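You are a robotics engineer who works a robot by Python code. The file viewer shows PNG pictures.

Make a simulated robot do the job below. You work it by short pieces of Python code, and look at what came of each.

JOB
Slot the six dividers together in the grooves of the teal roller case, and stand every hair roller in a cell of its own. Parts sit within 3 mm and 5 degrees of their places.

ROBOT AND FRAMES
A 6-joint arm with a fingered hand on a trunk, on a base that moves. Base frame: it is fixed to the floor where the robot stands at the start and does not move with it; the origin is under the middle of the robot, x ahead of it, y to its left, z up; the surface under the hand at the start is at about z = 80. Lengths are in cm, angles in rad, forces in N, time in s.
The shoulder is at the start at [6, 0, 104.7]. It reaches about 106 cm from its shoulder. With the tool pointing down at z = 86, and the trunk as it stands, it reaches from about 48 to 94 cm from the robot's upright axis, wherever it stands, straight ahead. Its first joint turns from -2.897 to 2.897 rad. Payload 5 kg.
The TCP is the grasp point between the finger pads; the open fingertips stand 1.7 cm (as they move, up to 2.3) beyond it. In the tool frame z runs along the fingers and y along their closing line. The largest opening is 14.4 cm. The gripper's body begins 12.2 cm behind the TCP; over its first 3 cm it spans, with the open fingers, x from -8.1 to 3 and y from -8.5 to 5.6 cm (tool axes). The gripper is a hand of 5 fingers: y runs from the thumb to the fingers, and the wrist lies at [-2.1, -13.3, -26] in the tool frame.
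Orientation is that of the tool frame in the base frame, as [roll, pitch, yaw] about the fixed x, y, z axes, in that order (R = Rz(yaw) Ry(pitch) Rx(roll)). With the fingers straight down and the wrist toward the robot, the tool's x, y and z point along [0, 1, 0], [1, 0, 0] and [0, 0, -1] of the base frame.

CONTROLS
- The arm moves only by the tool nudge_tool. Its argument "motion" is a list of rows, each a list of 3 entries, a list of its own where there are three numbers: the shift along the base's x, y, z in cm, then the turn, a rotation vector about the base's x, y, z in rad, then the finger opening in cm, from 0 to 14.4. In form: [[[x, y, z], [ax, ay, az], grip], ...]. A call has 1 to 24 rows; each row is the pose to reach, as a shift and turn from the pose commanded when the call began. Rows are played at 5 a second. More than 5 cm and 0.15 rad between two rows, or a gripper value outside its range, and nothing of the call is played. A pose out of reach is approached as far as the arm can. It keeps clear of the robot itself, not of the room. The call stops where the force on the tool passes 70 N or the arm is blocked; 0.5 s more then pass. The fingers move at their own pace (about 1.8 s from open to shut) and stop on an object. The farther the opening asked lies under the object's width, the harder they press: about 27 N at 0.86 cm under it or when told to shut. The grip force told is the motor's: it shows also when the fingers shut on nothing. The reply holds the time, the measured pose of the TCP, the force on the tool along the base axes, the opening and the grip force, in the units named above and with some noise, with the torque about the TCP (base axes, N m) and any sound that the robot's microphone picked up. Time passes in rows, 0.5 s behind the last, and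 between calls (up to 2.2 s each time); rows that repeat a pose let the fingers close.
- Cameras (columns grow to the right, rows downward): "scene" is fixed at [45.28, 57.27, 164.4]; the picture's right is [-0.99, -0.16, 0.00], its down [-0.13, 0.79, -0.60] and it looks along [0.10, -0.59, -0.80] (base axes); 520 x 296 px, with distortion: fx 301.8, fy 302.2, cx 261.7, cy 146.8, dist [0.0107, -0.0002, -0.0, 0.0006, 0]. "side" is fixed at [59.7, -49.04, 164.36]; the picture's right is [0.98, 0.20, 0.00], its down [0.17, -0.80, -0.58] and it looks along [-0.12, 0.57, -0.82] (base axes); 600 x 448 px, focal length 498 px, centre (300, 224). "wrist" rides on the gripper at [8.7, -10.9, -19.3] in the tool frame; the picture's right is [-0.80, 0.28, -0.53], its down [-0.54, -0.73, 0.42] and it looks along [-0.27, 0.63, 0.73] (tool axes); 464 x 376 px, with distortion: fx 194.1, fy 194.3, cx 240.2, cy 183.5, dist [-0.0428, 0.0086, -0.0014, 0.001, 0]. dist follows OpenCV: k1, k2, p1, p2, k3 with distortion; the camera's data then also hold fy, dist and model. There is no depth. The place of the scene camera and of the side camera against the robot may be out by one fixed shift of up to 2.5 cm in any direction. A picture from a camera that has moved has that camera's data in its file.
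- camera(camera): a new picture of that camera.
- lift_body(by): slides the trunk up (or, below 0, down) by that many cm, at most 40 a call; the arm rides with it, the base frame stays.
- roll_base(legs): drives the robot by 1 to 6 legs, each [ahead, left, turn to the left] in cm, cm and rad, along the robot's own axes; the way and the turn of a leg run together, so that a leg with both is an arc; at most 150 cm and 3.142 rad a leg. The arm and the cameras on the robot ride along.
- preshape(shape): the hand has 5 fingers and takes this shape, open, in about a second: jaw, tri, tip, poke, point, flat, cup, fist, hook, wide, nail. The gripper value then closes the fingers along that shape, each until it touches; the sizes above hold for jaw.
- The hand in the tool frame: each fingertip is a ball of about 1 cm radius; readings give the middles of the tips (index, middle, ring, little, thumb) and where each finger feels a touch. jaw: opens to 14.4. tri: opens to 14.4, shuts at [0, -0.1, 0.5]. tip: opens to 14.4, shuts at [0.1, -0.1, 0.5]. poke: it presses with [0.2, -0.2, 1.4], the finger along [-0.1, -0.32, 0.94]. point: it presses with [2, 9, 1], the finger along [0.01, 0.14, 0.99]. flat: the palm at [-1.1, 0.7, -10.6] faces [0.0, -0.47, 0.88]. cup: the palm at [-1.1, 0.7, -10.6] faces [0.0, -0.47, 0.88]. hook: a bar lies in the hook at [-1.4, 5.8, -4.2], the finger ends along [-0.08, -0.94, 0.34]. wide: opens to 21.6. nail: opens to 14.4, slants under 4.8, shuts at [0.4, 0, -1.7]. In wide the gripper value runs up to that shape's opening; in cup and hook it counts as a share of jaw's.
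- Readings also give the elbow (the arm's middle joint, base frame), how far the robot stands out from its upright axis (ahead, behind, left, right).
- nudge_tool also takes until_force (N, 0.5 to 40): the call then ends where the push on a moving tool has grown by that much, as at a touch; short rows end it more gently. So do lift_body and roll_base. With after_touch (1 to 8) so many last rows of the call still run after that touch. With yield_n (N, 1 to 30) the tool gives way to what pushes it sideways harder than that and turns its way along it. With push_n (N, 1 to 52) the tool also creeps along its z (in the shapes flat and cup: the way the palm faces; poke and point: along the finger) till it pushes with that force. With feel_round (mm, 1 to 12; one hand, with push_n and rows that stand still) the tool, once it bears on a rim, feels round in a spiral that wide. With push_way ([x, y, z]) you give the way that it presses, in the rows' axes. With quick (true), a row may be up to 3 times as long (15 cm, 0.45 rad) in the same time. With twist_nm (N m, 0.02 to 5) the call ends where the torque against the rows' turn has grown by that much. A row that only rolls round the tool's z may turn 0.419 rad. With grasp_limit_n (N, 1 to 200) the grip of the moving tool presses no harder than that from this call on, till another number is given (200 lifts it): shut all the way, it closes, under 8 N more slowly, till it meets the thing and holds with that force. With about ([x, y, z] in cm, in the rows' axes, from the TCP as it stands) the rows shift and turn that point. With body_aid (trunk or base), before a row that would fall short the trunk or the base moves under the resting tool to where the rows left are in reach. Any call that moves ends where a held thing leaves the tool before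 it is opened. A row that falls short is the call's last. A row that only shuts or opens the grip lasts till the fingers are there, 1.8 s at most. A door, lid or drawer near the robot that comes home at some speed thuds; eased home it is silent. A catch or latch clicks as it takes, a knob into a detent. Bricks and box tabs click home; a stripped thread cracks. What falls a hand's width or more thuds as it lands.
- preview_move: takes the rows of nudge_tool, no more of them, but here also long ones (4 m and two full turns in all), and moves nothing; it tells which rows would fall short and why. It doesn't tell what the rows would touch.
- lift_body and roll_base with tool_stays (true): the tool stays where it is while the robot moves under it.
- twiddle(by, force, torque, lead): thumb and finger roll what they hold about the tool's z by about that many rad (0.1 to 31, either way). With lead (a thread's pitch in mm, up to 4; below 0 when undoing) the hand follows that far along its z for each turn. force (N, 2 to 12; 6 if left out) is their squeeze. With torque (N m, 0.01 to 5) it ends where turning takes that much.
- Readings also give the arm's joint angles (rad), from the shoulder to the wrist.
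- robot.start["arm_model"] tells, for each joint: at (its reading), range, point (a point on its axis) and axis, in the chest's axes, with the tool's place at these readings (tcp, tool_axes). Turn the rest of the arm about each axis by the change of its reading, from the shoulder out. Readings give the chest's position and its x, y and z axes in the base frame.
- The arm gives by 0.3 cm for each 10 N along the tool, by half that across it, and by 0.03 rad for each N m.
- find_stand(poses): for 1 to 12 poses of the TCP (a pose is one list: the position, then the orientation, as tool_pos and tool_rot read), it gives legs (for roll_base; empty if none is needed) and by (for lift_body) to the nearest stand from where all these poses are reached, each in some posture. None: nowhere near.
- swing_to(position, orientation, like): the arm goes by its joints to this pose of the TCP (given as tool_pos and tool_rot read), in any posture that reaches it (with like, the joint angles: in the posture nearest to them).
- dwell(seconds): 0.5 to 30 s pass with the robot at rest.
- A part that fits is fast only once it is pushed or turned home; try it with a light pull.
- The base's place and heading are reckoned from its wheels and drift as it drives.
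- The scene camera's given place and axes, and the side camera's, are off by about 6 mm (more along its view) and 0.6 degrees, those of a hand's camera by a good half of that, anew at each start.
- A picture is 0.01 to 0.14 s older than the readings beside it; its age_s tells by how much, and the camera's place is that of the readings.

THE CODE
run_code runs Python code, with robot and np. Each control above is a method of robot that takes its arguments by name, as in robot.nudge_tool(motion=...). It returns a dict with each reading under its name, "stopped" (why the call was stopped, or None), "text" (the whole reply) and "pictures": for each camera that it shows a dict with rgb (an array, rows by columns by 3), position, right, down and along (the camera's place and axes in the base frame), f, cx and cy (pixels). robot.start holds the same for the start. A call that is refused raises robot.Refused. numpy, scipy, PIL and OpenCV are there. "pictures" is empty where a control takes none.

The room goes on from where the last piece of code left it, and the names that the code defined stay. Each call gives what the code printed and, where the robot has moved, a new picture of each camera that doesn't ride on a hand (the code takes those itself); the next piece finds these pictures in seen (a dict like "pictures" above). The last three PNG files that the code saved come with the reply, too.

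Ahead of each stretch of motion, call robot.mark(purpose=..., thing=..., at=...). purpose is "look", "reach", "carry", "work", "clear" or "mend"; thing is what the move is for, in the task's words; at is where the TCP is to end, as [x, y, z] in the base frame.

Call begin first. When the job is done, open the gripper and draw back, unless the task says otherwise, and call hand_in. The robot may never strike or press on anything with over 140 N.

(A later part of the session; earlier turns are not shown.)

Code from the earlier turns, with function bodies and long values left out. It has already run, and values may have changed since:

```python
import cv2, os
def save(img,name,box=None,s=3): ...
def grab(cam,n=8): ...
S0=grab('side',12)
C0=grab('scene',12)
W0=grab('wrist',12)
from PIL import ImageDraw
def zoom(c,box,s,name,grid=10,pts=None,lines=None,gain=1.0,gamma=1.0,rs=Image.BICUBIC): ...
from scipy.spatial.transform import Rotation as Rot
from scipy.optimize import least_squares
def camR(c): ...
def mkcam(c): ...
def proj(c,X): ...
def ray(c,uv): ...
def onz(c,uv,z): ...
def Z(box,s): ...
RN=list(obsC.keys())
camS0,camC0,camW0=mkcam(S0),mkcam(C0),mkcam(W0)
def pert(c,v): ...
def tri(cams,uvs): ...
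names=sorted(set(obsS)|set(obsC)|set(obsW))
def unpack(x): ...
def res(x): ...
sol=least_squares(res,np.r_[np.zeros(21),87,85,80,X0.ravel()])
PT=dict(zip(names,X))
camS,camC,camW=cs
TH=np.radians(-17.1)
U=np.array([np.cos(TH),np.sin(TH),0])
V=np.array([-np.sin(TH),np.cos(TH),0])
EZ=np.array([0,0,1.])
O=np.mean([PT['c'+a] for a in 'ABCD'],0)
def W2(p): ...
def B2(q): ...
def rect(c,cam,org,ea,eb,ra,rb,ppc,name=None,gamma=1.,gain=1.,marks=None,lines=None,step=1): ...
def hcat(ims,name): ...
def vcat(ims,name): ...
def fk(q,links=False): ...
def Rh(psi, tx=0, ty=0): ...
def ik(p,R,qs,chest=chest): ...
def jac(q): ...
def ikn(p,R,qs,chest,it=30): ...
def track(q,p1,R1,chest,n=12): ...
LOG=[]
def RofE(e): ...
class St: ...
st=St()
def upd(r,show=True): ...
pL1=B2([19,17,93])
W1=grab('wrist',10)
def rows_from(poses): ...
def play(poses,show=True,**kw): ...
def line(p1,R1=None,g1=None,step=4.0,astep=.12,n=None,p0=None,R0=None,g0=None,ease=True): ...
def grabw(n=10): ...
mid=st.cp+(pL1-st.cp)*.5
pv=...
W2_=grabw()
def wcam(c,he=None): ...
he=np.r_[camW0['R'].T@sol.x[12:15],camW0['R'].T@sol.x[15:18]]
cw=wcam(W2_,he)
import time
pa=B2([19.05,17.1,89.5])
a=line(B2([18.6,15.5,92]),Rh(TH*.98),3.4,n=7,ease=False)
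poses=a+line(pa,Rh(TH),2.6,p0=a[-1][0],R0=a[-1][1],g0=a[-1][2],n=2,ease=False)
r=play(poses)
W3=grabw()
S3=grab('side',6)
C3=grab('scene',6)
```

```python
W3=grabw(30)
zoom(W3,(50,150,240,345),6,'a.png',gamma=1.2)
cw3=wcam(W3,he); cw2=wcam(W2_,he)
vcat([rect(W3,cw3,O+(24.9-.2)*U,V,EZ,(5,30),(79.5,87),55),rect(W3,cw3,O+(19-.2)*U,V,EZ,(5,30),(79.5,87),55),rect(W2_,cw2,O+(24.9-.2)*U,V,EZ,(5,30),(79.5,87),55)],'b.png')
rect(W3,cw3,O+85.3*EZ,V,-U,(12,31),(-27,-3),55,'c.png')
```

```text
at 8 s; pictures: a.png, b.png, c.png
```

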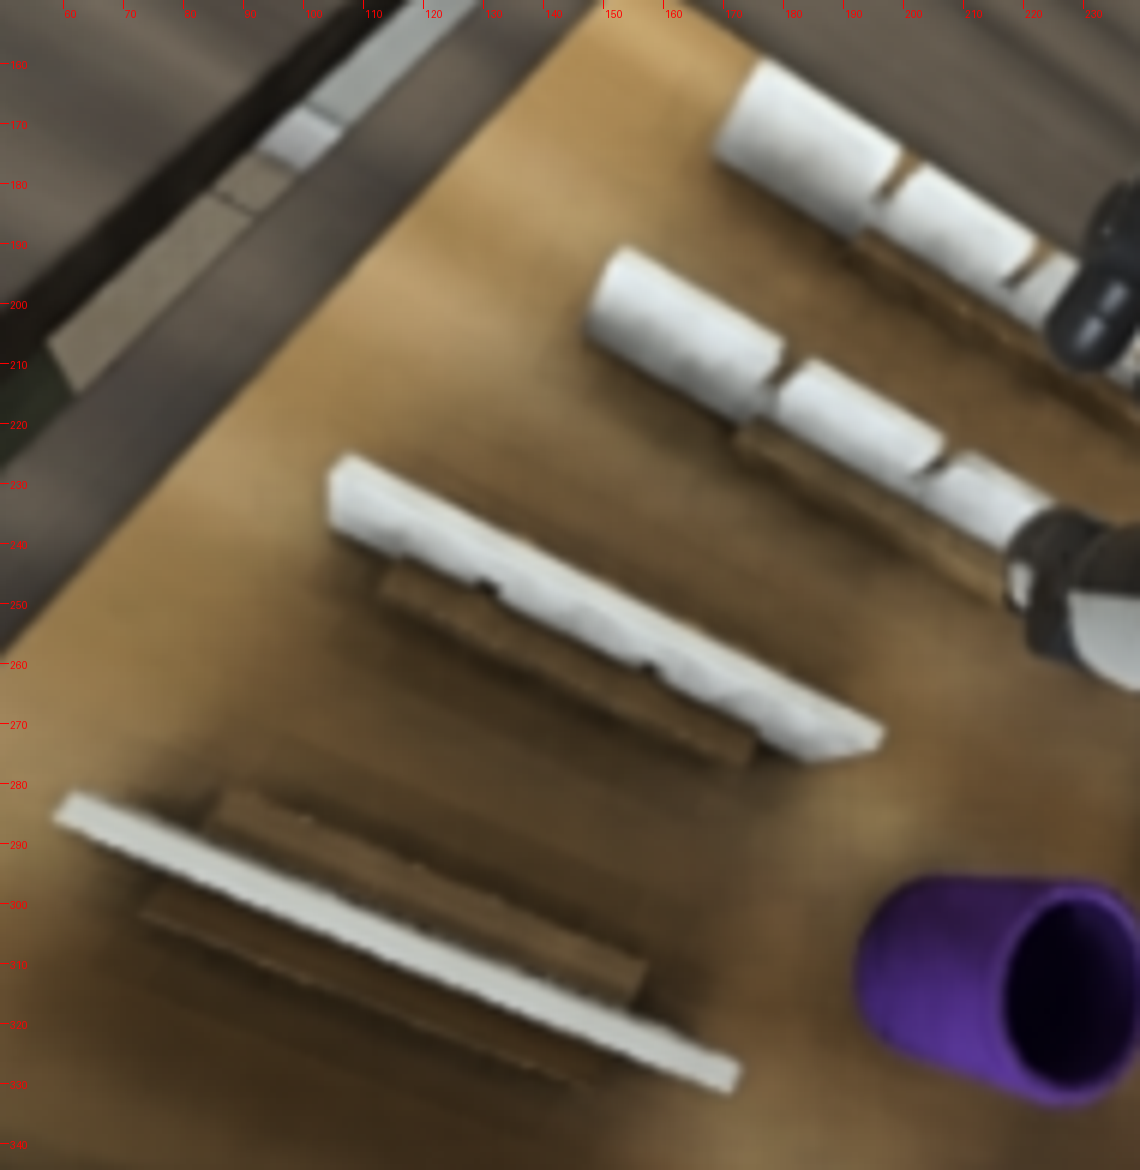

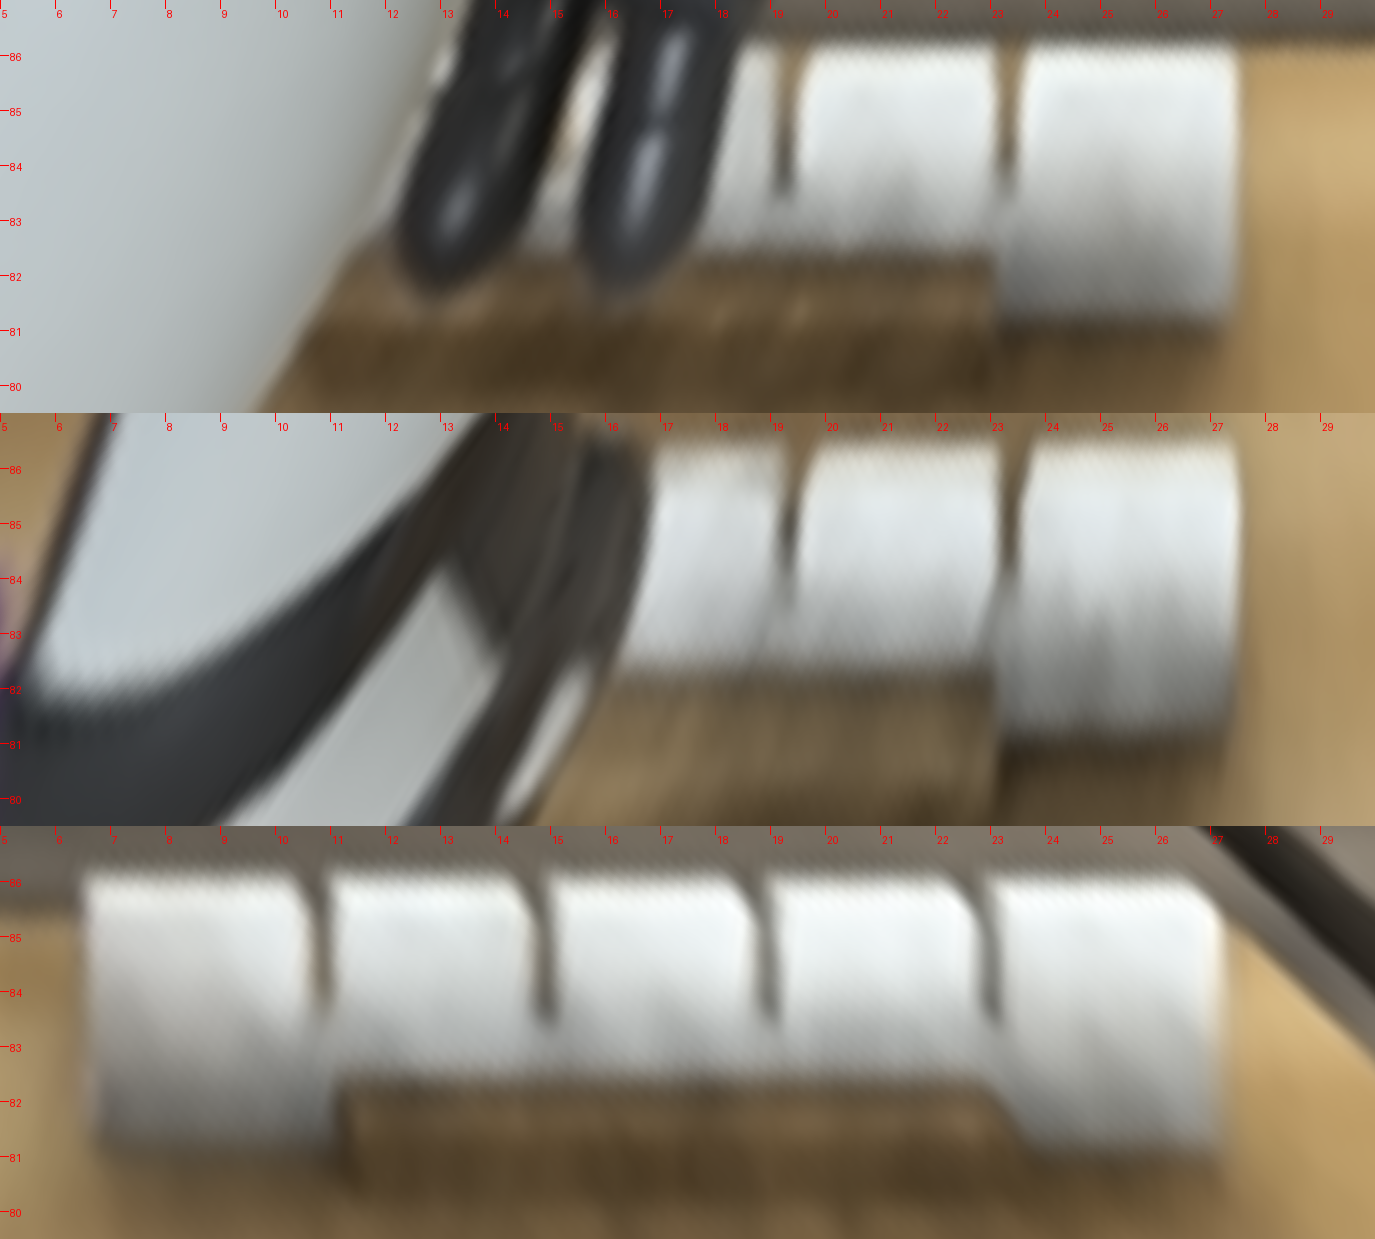

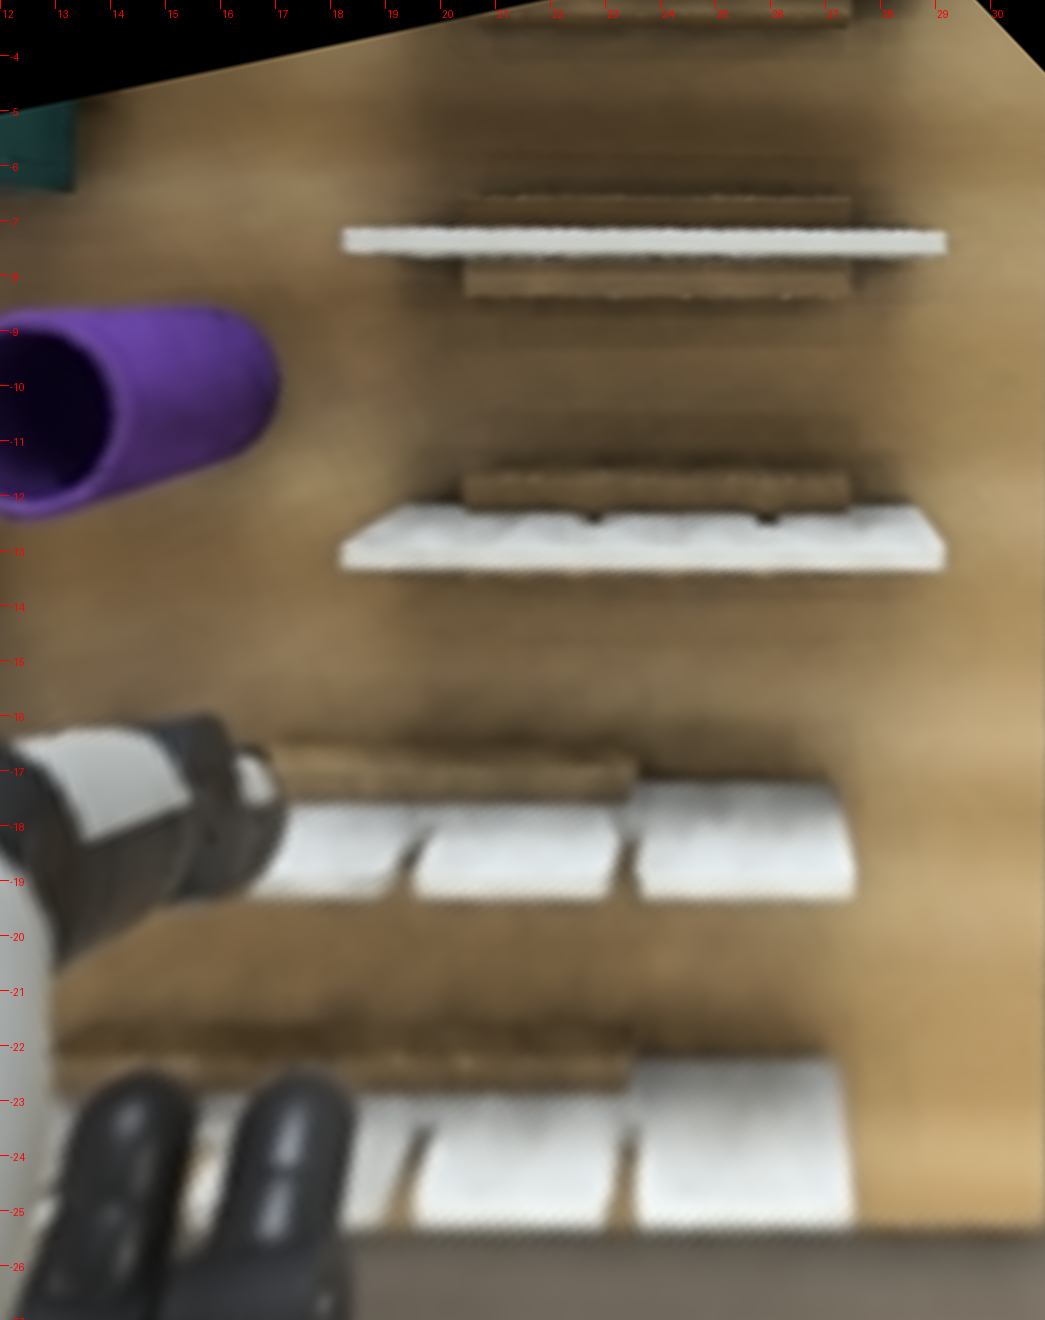

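```python
lib=r'''
from scipy.ndimage import map_coordinates, gaussian_filter1d
MW=np.array([U,V,EZ]).T
def toW(cam):
    c=dict(cam); c['p']=W2(cam['p']); c['R']=MW.T@cam['R']; return c
def rv2R(v): return cv2.Rodrigues(np.asarray(v,float))[0]
def pertW(c,v,piv):
    c=dict(c); R=rv2R(v[3:6]); c['p']=c['p']+v[:3]; c['R']=R@c['R']; return c
def split(a,b,L):
    a=np.array(a,float); b=np.array(b,float); return [(a+(b-a)*i/L,a+(b-a)*(i+1)/L) for i in range(L)]
# a feature: (p0,p1,inward vector,kind,n1,n2)
def case_feats(P):
    a,b,ai,bi,zr,zb,zi=P['ca'],P['cb'],P['cai'],P['cbi'],P['zrim'],P['zb'],P['zrib']; F=[]
    gv=np.array([-1.5,-.5,.5,1.5])*P['pitch']; gu=[P['g1'],P['g2']]; w=P['gw']/2
    for s in(1,-1):
        for p,q in split([s*a,-b+.5,zr],[s*a,b-.5,zr],10): F.append((p,q,[-s,0,0],'co',[0,0,1],[s,0,0]))
        for p,q in split([-a+.5,s*b,zr],[a-.5,s*b,zr],6): F.append((p,q,[0,-s,0],'co',[0,0,1],[0,s,0]))
        e=np.r_[-bi,gv,bi]
        for i in range(5):
            for p,q in split([s*ai,e[i]+.7,zi],[s*ai,e[i+1]-.7,zi],2): F.append((p,q,[s,0,0],'ci',[0,0,1],[-s,0,0]))
        e=np.r_[-ai,gu,ai]
        for i in range(3):
            for p,q in split([e[i]+.7,s*bi,zi],[e[i+1]-.7,s*bi,zi],2): F.append((p,q,[0,s,0],'ci',[0,0,1],[0,-s,0]))
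        for g in gv: F.append((np.array([s*(ai+.1),g,zi]),np.array([s*(ai+.3),g,zi]),[0,1,0],'gr',[0,0,1],[0,0,1]))
        for g in gu: F.append((np.array([g,s*(bi+.1),zi]),np.array([g,s*(bi+.3),zi]),[1,0,0],'gr',[0,0,1],[0,0,1]))
        for t in(1,-1):
            for p,q in split([s*a,t*b,zb+1.5],[s*a,t*b,zr-.5],2): F.append((p,q,[-s,-t,0],'cv',[s,0,0],[0,t,0]))
    return F
def case_T(P): return np.array([P['cu'],P['cv'],0]),rv2R([0,0,P['cyaw']])
def div_T(P,n): return np.array([P[n+'u'],P[n+'v'],P[n+'z']]),rv2R([P[n+'a'],P[n+'b'],0])@rv2R([0,0,P[n+'c']])
def div_slots(P,n):
    if n[0]=='L': return np.array([-1.5,-.5,.5,1.5])*P['pitch']
    s=np.array([P['g1'],P['g2']]); return s if n in('S1','S3') else -s[::-1]
def div_feats(P,n):
    # local: x thickness, y length, z height, origin at the middle of the top face
    L=P['LL' if n[0]=='L' else 'LS']/2; H=P['H']; t=P['t']/2; F=[]; sl=div_slots(P,n); e=np.r_[-L,sl,L]; w=P['sw']/2
    for s in(1,-1):
        for i in range(len(e)-1):
            for p,q in split([s*t,e[i]+.6,0],[s*t,e[i+1]-.6,0],2): F.append((p,q,[-s,0,-1],'ds',[0,0,1],[s,0,0]))
            for p,q in split([s*t,e[i]+.6,-H],[s*t,e[i+1]-.6,-H],2): F.append((p,q,[-s,0,1],'ds',[0,0,-1],[s,0,0]))
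        for k in(1,-1):
            for p,q in split([s*t,k*L,-.4],[s*t,k*L,-H+.4],3): F.append((p,q,[-s,-k,0],'ds',[0,k,0],[s,0,0]))
        F.append((np.array([-t*.4,s*L,0]),np.array([t*.4,s*L,0]),[0,-s,-1],'de',[0,0,1],[0,s,0]))
    for y in sl:
        z0,z1=(-.1,-H/2+.7) if n[0]=='L' else (-H+.3,-H/2-.5)
        F.append((np.array([0,y,z0]),np.array([0,y,z1]),[0,1,0],'sl',[1,0,0],[-1,0,0]))
    return F
def roll_feats(P,n):
    r=P['r'+n[0]]; ri=P['ri'+n[0]]; F=[]
    for k in range(12):
        a=k*np.pi/6; d=np.array([np.cos(a),np.sin(a),0]); t=np.array([-d[1],d[0],0])
        F.append((d*ri-t*.12,d*ri+t*.12,d,'ri',[0,0,1],[0,0,1]))
        F.append((d*r-t*.15,d*r+t*.15,-d,'ro',[0,0,1],d))
    return F
def roll_T(P,n): return np.array([P[n+'u'],P[n+'v'],P['zroll']+P.get(n+'z',0)]),np.eye(3)
def board_feats(P):
    F=[]; a,b,z=P['ba'],P['bb'],P['zb']
    for s in(1,-1):
        for p,q in split([s*a,-b+1,z],[s*a,b-1,z],16): F.append((p,q,[-s,0,0],'bo',[0,0,1],[s,0,0]))
        for p,q in split([-a+1,s*b,z],[a-1,s*b,z],10): F.append((p,q,[0,-s,0],'bo',[0,0,1],[0,s,0]))
    return F
def board_T(P): return np.array([P['bu'],P['bv'],0]),rv2R([0,0,P['byaw']])
def objT(P,n): return case_T(P) if n=='case' else board_T(P) if n=='board' else div_T(P,n) if n[0] in'LS' else roll_T(P,n)
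_cache={}
def dimkey(P,n):
    ks=('ca','cb','cai','cbi','zrim','zb','zrib','pitch','g1','g2') if n=='case' else ('ba','bb','zb') if n=='board' else ('LL','LS','H','t','pitch','g1','g2') if n[0] in'LS' else ('r'+n[0],'ri'+n[0])
    return (n,)+tuple(P[k] for k in ks)
def localF(P,n):
    k=dimkey(P,n)
    if k not in _cache:
        if len(_cache)>3000: _cache.clear()
        F=case_feats(P) if n=='case' else board_feats(P) if n=='board' else div_feats(P,n) if n[0] in'LS' else roll_feats(P,n)
        _cache[k]=(np.array([f[0] for f in F],float),np.array([f[1] for f in F],float),np.array([f[2] for f in F],float),[f[3] for f in F],np.array([f[4] for f in F],float),np.array([f[5] for f in F],float))
    return _cache[k]
def worldF(P,n):
    p,q,i,k,n1,n2=localF(P,n); t,R=objT(P,n)
    return p@R.T+t,q@R.T+t,i@R.T,k,n1@R.T,n2@R.T
def boxes(P,objs):
    B=[]
    for n in objs:
        t,R=objT(P,n)
        if n=='case':
            a,b,ai,bi,zr,zb=P['ca'],P['cb'],P['cai'],P['cbi'],P['zrib'],P['zb']
            for lo,hi in(([-a,-b,zb],[-ai,b,zr]),([ai,-b,zb],[a,b,zr]),([-a,-b,zb],[a,-bi,zr]),([-a,bi,zb],[a,b,zr])): B.append((n,t,R,np.array(lo),np.array(hi)))
        elif n=='board': pass
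        elif n[0] in'LS':
            L=P['LL' if n[0]=='L' else 'LS']/2; B.append((n,t,R,np.array([-P['t']/2,-L,-P['H']]),np.array([P['t']/2,L,0])))
        else:
            r=P['r'+n[0]]
            for a in(0,.52,1.05): B.append((n,t,rv2R([0,0,a]),np.array([-r*1.1,-r*.45,-7]),np.array([r*1.1,r*.45,0]))); B.append((n,t,rv2R([0,0,a+1.57]),np.array([-r*1.1,-r*.45,-7]),np.array([r*1.1,r*.45,0])))
    for n,(u,v,l) in STANDS.items(): B.append(('stand',np.array([u,v,P['zb']]),np.eye(3),np.array([-1.0,-l,0]),np.array([1.0,l,1.4])))
    return B
def hidden(cp,X,B,own):
    h=np.zeros(len(X),bool)
    for n,t,R,lo,hi in B:
        if n==own and n!='case': continue
        m=.06 if n==own else -.1
        o=(X-t)@R; d=(cp-X)@R; d[np.abs(d)<1e-9]=1e-9
        t1=(lo+m-o)/d; t2=(hi-m-o)/d; tn=np.minimum(t1,t2).max(1); tf=np.maximum(t1,t2).min(1)
        h|=(tn<tf)&(tf>0.002)
    return h
def chan(c):
    if 'ch' not in c:
        f=c['f32']; c['ch']=dict(lum=f.mean(2),blue=f[...,2],teal=(f[...,1]+f[...,2])/2-f[...,0],wood=f[...,0]-f[...,2],R=f[...,0],G=f[...,1],mx=f.max(2))
        from scipy.ndimage import spline_filter
        c['ch']={k:spline_filter(v.astype(float),3) for k,v in c['ch'].items()}
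    return c['ch']
def measure(c,cam,P,objs,use=None,rng=2.5,mask=None):
    ch=chan(c); B=boxes(P,objs); out=[]; Hh,Ww=c['f32'].shape[:2]; s=np.arange(-rng-2,rng+2.01,.125)
    for n in (use or objs):
        p,q,iw,kinds,n1,n2=worldF(P,n); m=(p+q)/2; dv=cam['p']-m; dist=np.linalg.norm(dv,axis=1); dv/=dist[:,None]
        front=((m-cam['p'])@cam['R'][:,2])/dist>.5
        f1=(n1*dv).sum(1); f2=(n2*dv).sum(1)
        hid=hidden(cam['p'],p,B,n)|hidden(cam['p'],q,B,n)
        a=proj(cam,p); b=proj(cam,q); mm=proj(cam,m); ii=proj(cam,m+.02*iw)
        for j,k in enumerate(kinds):
            if hid[j] or not front[j]: continue
            if min(a[j].min(),b[j].min())<5 or max(a[j,0],b[j,0])>Ww-6 or max(a[j,1],b[j,1])>Hh-6: continue
            if mask is not None and (mask[int(a[j,1]),int(a[j,0])] or mask[int(b[j,1]),int(b[j,0])]): continue
            sil=f1[j]*f2[j]<0
            if k in('ds','de','cv','ro','bo') and not sil: continue
            if k=='ds' and min(abs(f1[j]),abs(f2[j]))<.01: continue
            t=b[j]-a[j]; ln=np.linalg.norm(t)
            if ln<(.15 if k in('de','gr','ri','ro') else 1): continue
            nn=np.array([-t[1],t[0]])/ln
            if nn@(ii[j]-mm[j])<0: nn=-nn
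            name={'ds':'blue','de':'blue','cv':'teal','co':'teal' if sil else 'lum','ci':'lum','gr':'lum','sl':'blue','bo':'wood','ri':'mx','ro':'G' if n[0]!='Y' else 'wood'}[k]
            sg=-1 if(k=='ro' and n[0]!='Y') else 1
            w=np.linspace(0,1,max(2,int(ln*1.5)))[:,None]; base=a[j]*(1-w)+b[j]*w; base+=mm[j]-(a[j]+b[j])/2
            pts=base[:,None,:]+s[None,:,None]*nn
            pr=map_coordinates(ch[name],[pts[...,1],pts[...,0]],order=3,prefilter=False,mode='nearest').mean(0)*sg
            if k in('gr','sl'):
                if k=='sl' and abs(f1[j])<.12: continue
                g=gaussian_filter1d(pr,10,order=2,mode='nearest')*64*2
            else: g=gaussian_filter1d(pr,3,order=1,mode='nearest')*8
            ok=np.where(np.abs(s)<=rng)[0]; i=ok[np.argmax(g[ok]*np.exp(-.5*(s[ok]/(rng*1.2))**2))]
            while 0<i<len(s)-1 and max(g[i-1],g[i+1])>g[i]: i+=1 if g[i+1]>g[i-1] else -1
            if abs(s[i])>rng or g[i]<{'ds':10,'de':10,'gr':3,'sl':6,'ci':3,'co':3}.get(k,5): continue
            o=s[i]+.125*.5*(g[i-1]-g[i+1])/(g[i-1]-2*g[i]+g[i+1])
            out.append((n,j,k,mm[j]+o*nn,nn,g[i],o))
    return out
def pack(ms):
    D={}
    for n,j,k,pt,nn,g,o in ms: D.setdefault(n,[]).append((j,pt,nn,k))
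    SG={'ds':.15,'de':.3,'cv':.2,'co':.15,'ci':.2,'gr':.25,'sl':.3,'bo':.35,'ri':.3,'ro':.35}
    return {n:(np.array([x[0] for x in L]),np.array([x[1] for x in L]),np.array([x[2] for x in L]),np.array([SG[x[3]] for x in L]),np.array([x[3] in('ds','de') for x in L]),np.array([x[3] in('ci','ri') for x in L])) for n,L in D.items()}
def resid(P,cam,D,bias=(0,0),mids=None):
    r=[]
    for n,(j,pt,nn,sg,wb,ib) in D.items():
        if mids is None or n not in mids:
            p,q=localF(P,n)[:2]; t,R=objT(P,n); m=(p+q)/2@R.T+t
            if mids is not None: mids[n]=m
        else: m=mids[n]
        r.append((((proj(cam,m[j])-pt)*nn).sum(1)-wb*bias[0]-ib*bias[1])/sg)
    return np.concatenate(r) if r else np.zeros(0)
def overlay(c,cam,P,ms,box,s,name,gamma=.8,objs=()):
    L=[]
    for n,j,k,pt,nn,g,o in ms:
        p,q=worldF(P,n)[:2]; L.append([proj(cam,p[j]),proj(cam,q[j])])
    im=zoom(c,box,s,None,lines=L,gamma=gamma); d=ImageDraw.Draw(im)
    for n,j,k,pt,nn,g,o in ms:
        x,y=(pt[0]+.5-box[0])*s,(pt[1]+.5-box[1])*s; d.ellipse([x-1.5,y-1.5,x+1.5,y+1.5],fill=(0,255,0))
    if name: im.save(name)
    return im
def polymask(shape,polys):
    m=np.zeros(shape[:2],np.uint8)
    for p in polys: cv2.fillPoly(m,[np.array(p,np.int32)],1)
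    return m.astype(bool)
'''
exec(lib)
STANDS=dict(S1=(-4.25,23.5,4.1),S2=(1.5,23.5,4.1),S3=(7.25,23.5,4.1),S4=(13,23.5,4.1),L1=(19,17,6.1),L2=(24.9,17,6.1))
PM=dict(ca=6.0,cb=10.83,cai=5.19,cbi=10.0,zrim=86.18,zrib=86.18,zb=80.83,pitch=4.08,g1=-2.31,g2=1.33,gw=.5,cu=0,cv=0.03,cyaw=0,LL=20.65,LS=11.0,H=4.5,t=.4,sw=.5,zroll=87.82,rY=1.1,rP=1.38,rV=1.6,riY=.85,riP=1.1,riV=1.35,ba=17.95,bb=31.9,bu=10.45,bv=0,byaw=0)
DN=['L1','L2','S1','S2','S3','S4']
for n in DN:
    for k,v in zip('uvzabc',(STANDS[n][0],STANDS[n][1],85.33,0,0,0)): PM[n+k]=v
for n in RN: PM[n+'u'],PM[n+'v']=W2(PT[n])[:2]
OBJ=['case','board']+DN+RN
S0b=S0
HM=np.array([(725,330),(780,310),(1160,480),(1160,940),(1050,900),(830,620),(680,730),(560,790),(490,780),(490,720),(600,600),(610,500),(570,470),(580,410),(650,370)])/2.5
mW0=polymask(W0['rgb'].shape,[HM])
mW2=polymask(W0['rgb'].shape,[np.array([(725,320),(780,310),(1160,480),(1160,940),(1050,900),(830,620),(680,735),(560,730),(510,690),(520,630),(610,610),(600,520),(565,480),(640,370)])/2.5])
mW3=polymask(W0['rgb'].shape,[np.array([(725,320),(780,310),(1160,480),(1160,940),(1050,900),(830,620),(680,695),(560,660),(530,620),(550,575),(610,575),(550,520),(630,390)])/2.5])
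mS0=polymask(S0['rgb'].shape,[[(0,0),(240,235),(275,285),(297,315),(295,350),(270,385),(0,448)]])
S2=dict(seen['side']); 
VIEWS={'S':dict(c=S0,cam=toW(camS),mask=mS0),'C':dict(c=C0,cam=toW(camC),mask=None),'W0':dict(c=W0,cam=toW(wcam(W0,he)),mask=mW0),'W1':dict(c=W1,cam=toW(wcam(W1,he)),mask=mW0),'W2':dict(c=W2_,cam=toW(wcam(W2_,he)),mask=mW2),'W3':dict(c=W3,cam=toW(wcam(W3,he)),mask=mW3)}
def fitcam(v,P,objs,use=None,rngs=(3.5,2,1.5),bias=(0,0)):
    cam=v['cam']
    for rng in rngs:
        ms=measure(v['c'],cam,P,objs,use,rng,v['mask']); D=pack(ms); mids={}
        s=least_squares(lambda x:np.r_[resid(P,pertW(cam,x,0),D,bias,mids),x[:3]/.5,x[3:]/.02],np.zeros(6),loss='cauchy',f_scale=2 if rng<3 else 5,x_scale=[1,1,1,.03,.03,.03])
        cam=pertW(cam,s.x,0)
    v['cam']=cam; v['ms']=ms; v['rms']=np.median(np.abs(s.fun))*1.48; return cam
for k,v in VIEWS.items():
    p0=v['cam']['p'].copy(); fitcam(v,PM,OBJ); print(k,len(v['ms']),round(v['rms'],2),v['cam']['p']-p0)
v=VIEWS['W2']; overlay(v['c'],v['cam'],PM,v['ms'],(0,40,300,376),4,'a.png')
v=VIEWS['S']; overlay(v['c'],v['cam'],PM,v['ms'],(255,105,510,330),5,'b.png')
v=VIEWS['W3']; overlay(v['c'],v['cam'],PM,v['ms'],(20,130,400,376),4,'c.png')
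```

```text
S 426 1.67 [-0.71  0.17 -0.07]
C 445 1.43 [ 0.72  0.6  -0.15]
W0 368 1.42 [0.13 0.13 0.09]
W1 297 1.62 [ 0.09 -0.05  0.22]
W2 257 1.73 [ 0.05 -0.25 -0.04]
W3 130 2.02 [ 0.24 -0.15  0.18]
at 8 s; pictures: a.png, b.png, c.png
```

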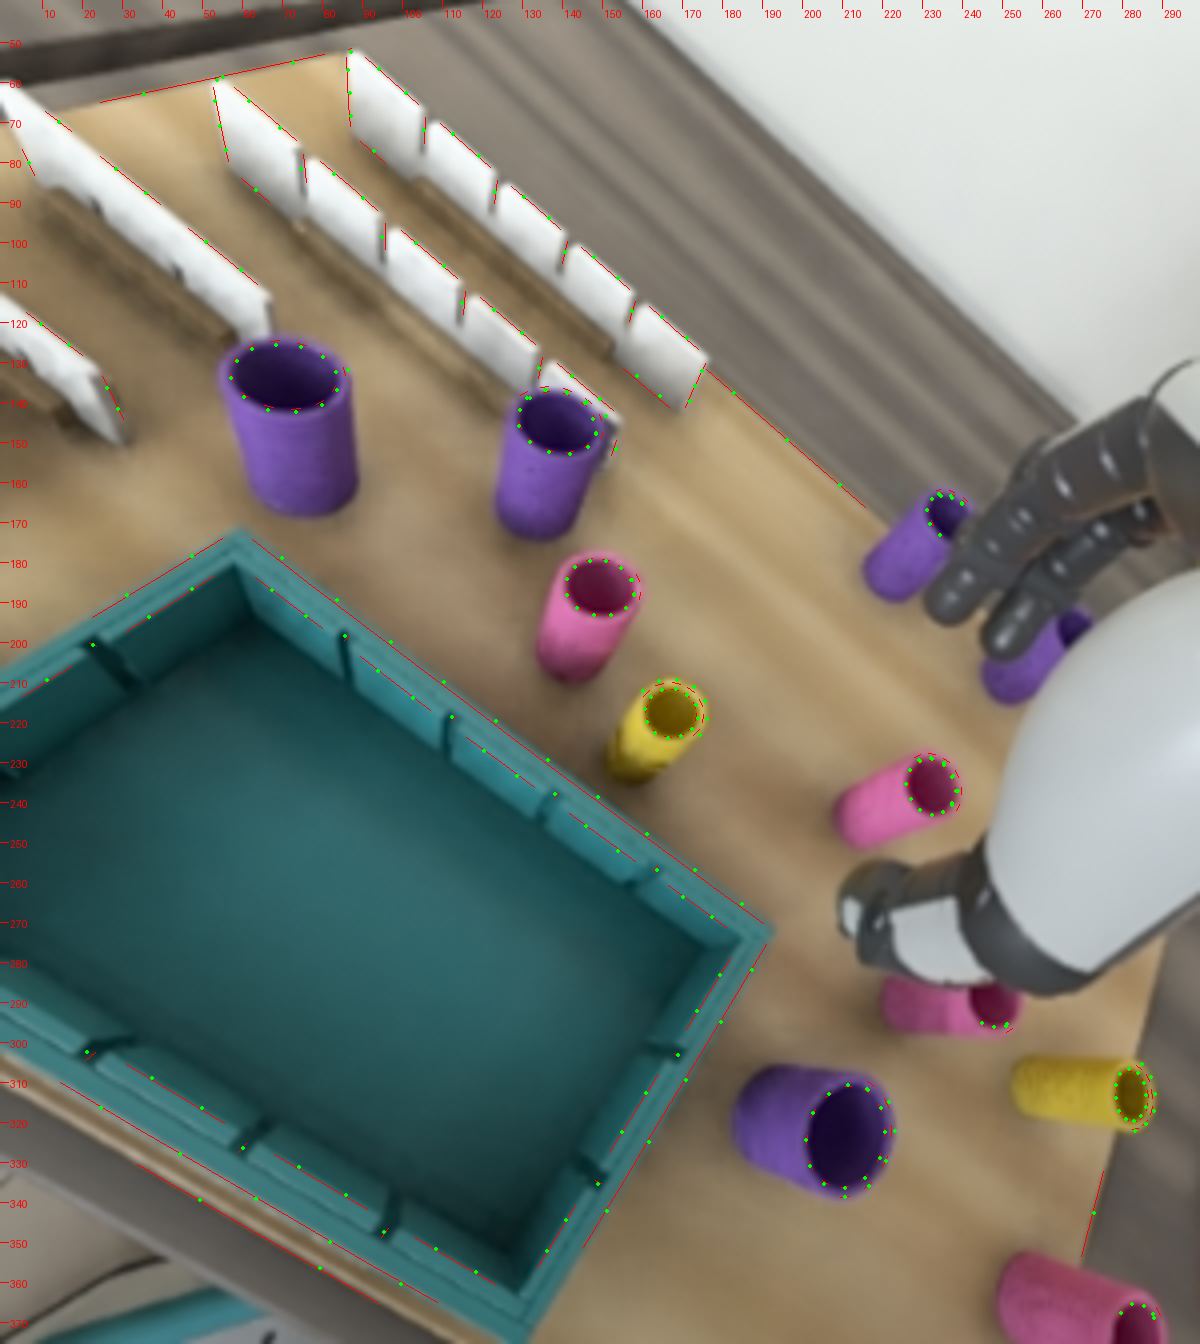

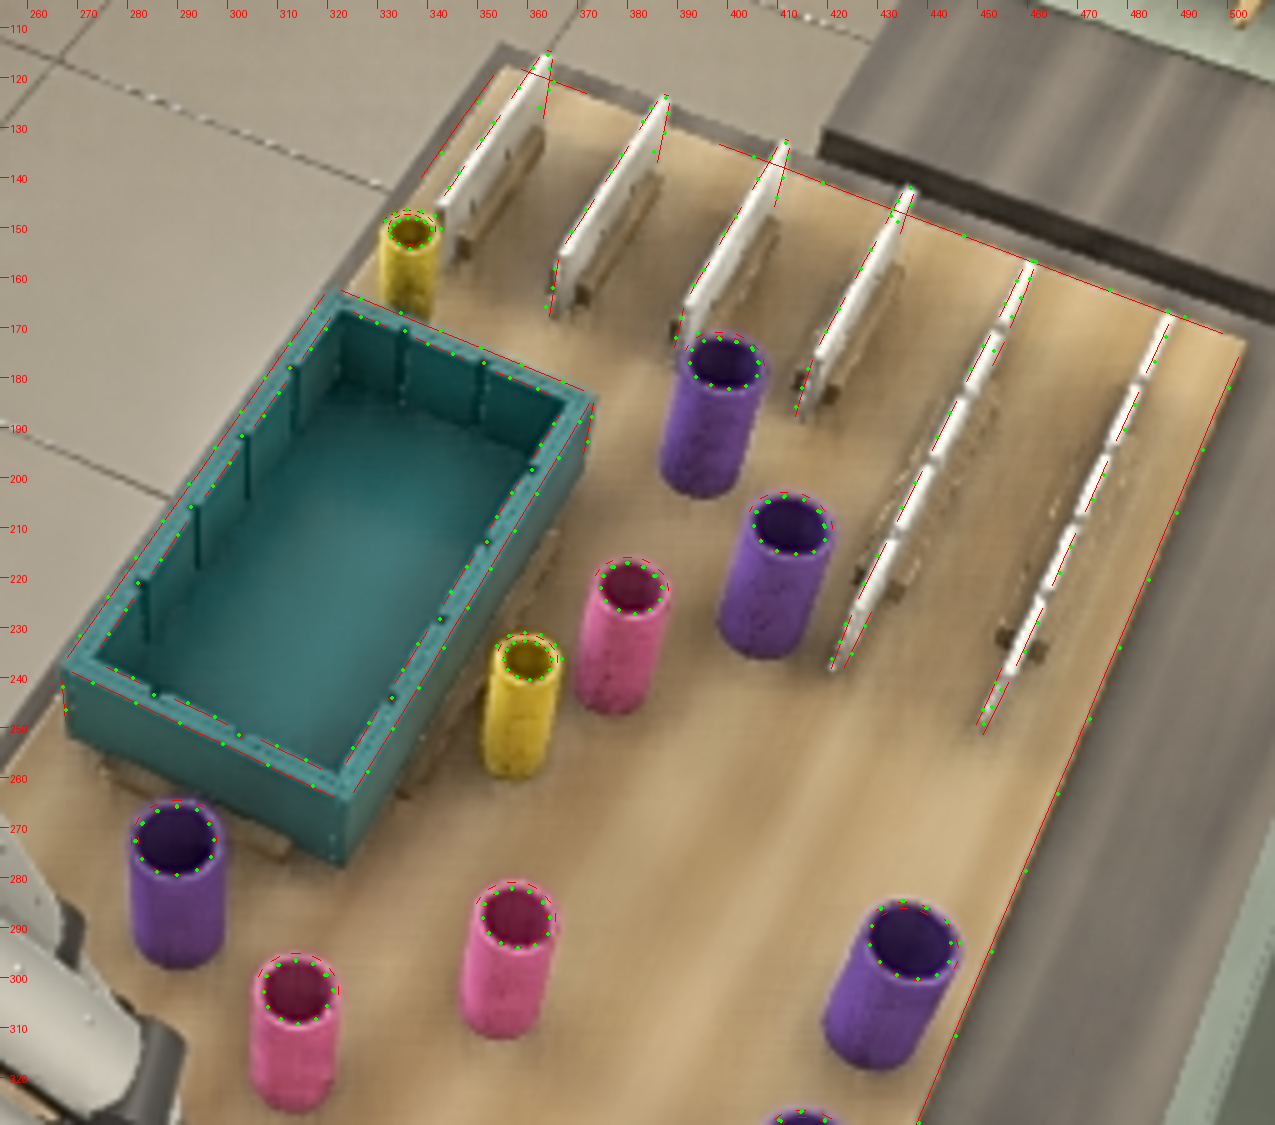

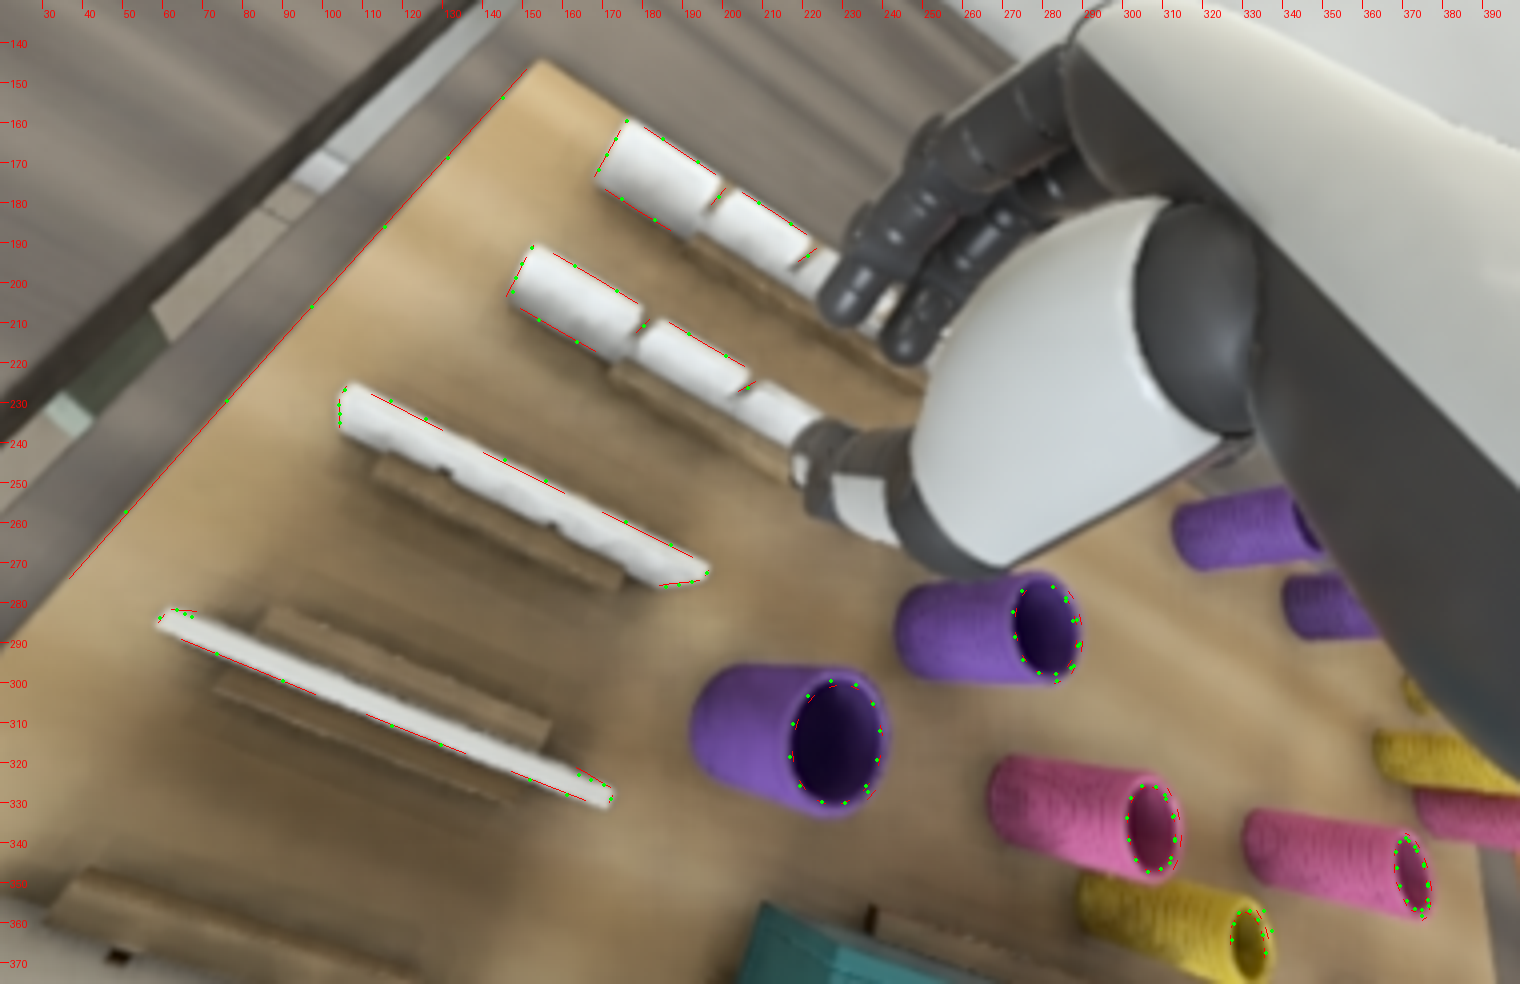

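```python
HE0p=np.mean([c['tR'].T@(c['position']-c['tp']) for c in (W2_,W3)],0); print(HE0p)
W0['tp']=np.array(robot.start['tool_pos']); W0['tR']=RofE(robot.start['tool_rot'])
W1['tp']=np.mean([LOG[0]['tool_pos'],LOG[1]['tool_pos']],0); W1['tR']=RofE(LOG[1]['tool_rot'])
for c in (W0,W1,W2_,W3): print(c['tR'].T@(c['position']-c['tp']), np.degrees(Rot.from_matrix(c['tR'].T@camR(c)).as_rotvec()))
HEp=np.array([8.7,-10.9,-19.35]); HER=Rot.from_matrix([c['tR'].T@camR(c) for c in (W0,W1,W2_,W3)]).mean().as_matrix()
def tool_from_cam(cam,he):  # cam in the work frame -> tool pose in the work frame
    Rt=cam['R']@(HER@rv2R(he[3:6])).T; return cam['p']-Rt@(HEp+he[:3]),Rt
def cam_from_tool(tp,tR,he,base=None):
    c=dict(camW0); c['p']=W2(tp+tR@(HEp+he[:3])); c['R']=MW.T@tR@HER@rv2R(he[3:6]); return c
def gfit(VIEWS,P,free,he,bias,objsof,rng=1.5,extra=None,verbose=True):
    keys=list(VIEWS); Ds=[]
    for k in keys:
        v=VIEWS[k]; v['ms']=[m for m in measure(v['c'],v['cam'],P,objsof(k),None,rng,v['mask']) if m[2]!='ro']; Ds.append(pack(v['ms']))
    nf=len(free); x0=np.r_[[P[k] for k in free],he,bias.ravel(),np.zeros(6*len(keys))]
    def un(x):
        Q=dict(P); Q.update(zip(free,x[:nf])); return Q,x[nf:nf+6],x[nf+6:nf+12].reshape(3,2),[pertW(VIEWS[k]['cam'],x[nf+12+6*i:nf+18+6*i],0) for i,k in enumerate(keys)]
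    def rob(r): return np.sign(r)*2*np.sqrt(np.log1p((r/2)**2))
    def f(x):
        Q,h,b,cams=un(x); r=[]; mids={}; pr=[]
        for k,cam,D in zip(keys,cams,Ds):
            r.append(rob(resid(Q,cam,D,b['SCW'.index(k[0])],mids))*.6)
            if k[0]=='W':
                c=VIEWS[k]['c']; tp,tR=tool_from_cam(cam,h)
                pr+=[(tp-W2(c['tp']))/.07,Rot.from_matrix(tR@(MW.T@c['tR']).T).as_rotvec()/.002]
            else:
                c0=toW(camS0 if k[0]=='S' else camC0); pr+=[(cam['p']-c0['p'])/1.5,Rot.from_matrix(cam['R']@c0['R'].T).as_rotvec()/.008]
        pr+=[h[:3]/.3,h[3:]/.005,b.ravel()/.3]
        if extra: pr.append(np.array(extra(Q,h)))
        return np.concatenate(r+pr)
    s=least_squares(f,x0,x_scale='jac',max_nfev=15)
    Q,h,b,cams=un(s.x)
    for k,cam in zip(keys,cams): VIEWS[k]['cam']=cam
    sd=np.sqrt(np.diag(np.linalg.pinv(s.jac.T@s.jac)))
    if verbose: print('cost',s.cost,len(s.fun),'he',h[:3],np.degrees(h[3:]),'sd',sd[nf:nf+3],'bias',b.ravel())
    return Q,h,b,dict(zip(free,sd[:nf]))
free=['ca','cb','cai','cbi','zrim','zrib','zb','pitch','g1','g2','cu','cv','cyaw','LL','LS','H','t','zroll','riY','riP','riV','ba','bb','bu','bv','byaw']+[n+k for n in DN for k in 'uvzbc']+[n+k for n in RN for k in 'uv']
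def extra(Q,h): return [(Q[n+'z']-Q['H']-Q['zb'])/.02 for n in DN]+[Q[n+'b']/.01 for n in DN]+[(Q['t']-.4)/.05]
HE=np.zeros(6); BIAS=np.zeros((3,2)); t0=time.time()
for it in range(2):
    PM,HE,BIAS,SD=gfit(VIEWS,PM,free,HE,BIAS,lambda k:OBJ,extra=extra)
print(time.time()-t0)
print({k:(round(PM[k],4),round(SD[k],3)) for k in free[:26]})
for n in DN: print(n,[round(PM[n+k],3) for k in 'uvz'],np.degrees([PM[n+k] for k in 'bc']))
for k,v in VIEWS.items():
    if k[0]=='W':
        tp,tR=tool_from_cam(v['cam'],HE); print(k,tp-W2(v['c']['tp']),np.degrees(Rot.from_matrix(tR@(MW.T@v['c']['tR']).T).as_rotvec()))
    else: print(k,v['cam']['p']-toW(camS0 if k[0]=='S' else camC0)['p'])
def tipcirc(cam,tp,tR,tips,r=1.0):
    L=[]
    for t in tips:
        X=tp+tR@np.array(t); d=X-cam['p']; d/=np.linalg.norm(d); e1=np.cross(d,[0,0,1]); e1/=np.linalg.norm(e1); e2=np.cross(d,e1); a=np.linspace(0,2*np.pi,25)[:,None]
        L.append(proj(cam,X+r*(np.cos(a)*e1+np.sin(a)*e2)))
    return L
v=VIEWS['W3']; tp,tR=tool_from_cam(v['cam'],HE)
zoom(W3,(200,170,280,270),11,'a.png',lines=tipcirc(v['cam'],tp,tR,st.r['fingertips']),gamma=.7)
hcat([zoom(S3,(415,125,500,205),9,None,lines=tipcirc(VIEWS['S']['cam'],tp,tR,st.r['fingertips']),gamma=.7),zoom(C3,(150,160,200,210),14,None,lines=tipcirc(VIEWS['C']['cam'],tp,tR,st.r['fingertips']),gamma=.7)],'b.png')
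```

```text
[  8.73 -10.92 -19.38]
[  8.65 -10.92 -19.58] [-35.    45.97 142.3 ]
[  8.82 -10.93 -19.36] [-35.21  45.96 142.22]
[  8.69 -10.9  -19.53] [-35.05  45.77 142.3 ]
[  8.77 -10.94 -19.24] [-34.98  45.75 142.32]
cost 173.33998376803032 1616 he [-0.13  0.05 -0.07] [-0.02 -0.13  0.03] sd [0.27 0.28 0.29] bias [ 0.08  0.3  -0.04  0.32 -0.02  0.48]
cost 175.32882034226236 1603 he [-0.13  0.05 -0.07] [-0.02 -0.12  0.03] sd [0.27 0.28 0.29] bias [ 0.06  0.3  -0.05  0.33 -0.04  0.48]
56.91302537918091
{'ca': (np.float64(6.0841), np.float64(0.013)), 'cb': (np.float64(10.9304), np.float64(0.023)), 'cai': (np.float64(5.2462), np.float64(0.015)), 'cbi': (np.float64(10.114), np.float64(0.025)), 'zrim': (np.float64(86.0253), np.float64(0.299)), 'zrib': (np.float64(86.0225), np.float64(0.299)), 'zb': (np.float64(80.9389), np.float64(0.305)), 'pitch': (np.float64(4.0981), np.float64(0.015)), 'g1': (np.float64(-2.2473), np.float64(0.03)), 'g2': (np.float64(1.277), np.float64(0.028)), 'cu': (np.float64(0.143), np.float64(0.282)), 'cv': (np.float64(0.1892), np.float64(0.275)), 'cyaw': (np.float64(-0.0046), np.float64(0.002)), 'LL': (np.float64(20.7114), np.float64(0.06)), 'LS': (np.float64(10.9797), np.float64(0.043)), 'H': (np.float64(4.4004), np.float64(0.053)), 't': (np.float64(0.4247), np.float64(0.02)), 'zroll': (np.float64(87.5819), np.float64(0.298)), 'riY': (np.float64(0.945), np.float64(0.014)), 'riP': (np.float64(1.1987), np.float64(0.013)), 'riV': (np.float64(1.4504), np.float64(0.012)), 'ba': (np.float64(17.9744), np.float64(0.041)), 'bb': (np.float64(31.9526), np.float64(0.065)), 'bu': (np.float64(10.6524), np.float64(0.273)), 'bv': (np.float64(0.0946), np.float64(0.266)), 'byaw': (np.float64(-0.0056), np.float64(0.002))}
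L1 [np.float64(19.207), np.float64(17.09), np.float64(85.35)] [-0.22 -0.21]
L2 [np.float64(25.201), np.float64(17.08), np.float64(85.35)] [-0.21 -0.25]
S1 [np.float64(-4.099), np.float64(23.571), np.float64(85.336)] [ 0.05 -0.26]
S2 [np.float64(1.681), np.float64(23.599), np.float64(85.341)] [ 0.04 -0.42]
S3 [np.float64(7.467), np.float64(23.633), np.float64(85.336)] [ 0.74 -0.24]
S4 [np.float64(13.252), np.float64(23.624), np.float64(85.336)] [ 0.39 -0.32]
S [-0.55 -0.84 -1.21]
C [ 0.22  0.32 -0.45]
W0 [ 0.06 -0.02  0.05] [ 0.01 -0.02 -0.04]
W1 [-0.02  0.08  0.01] [-0.03 -0.02  0.03]
W2 [-0.04 -0.1   0.03] [ 0.09  0.05 -0.03]
W3 [-0.01  0.04 -0.09] [-0.04  0.01  0.04]
at 8 s; pictures: a.png, b.png
```

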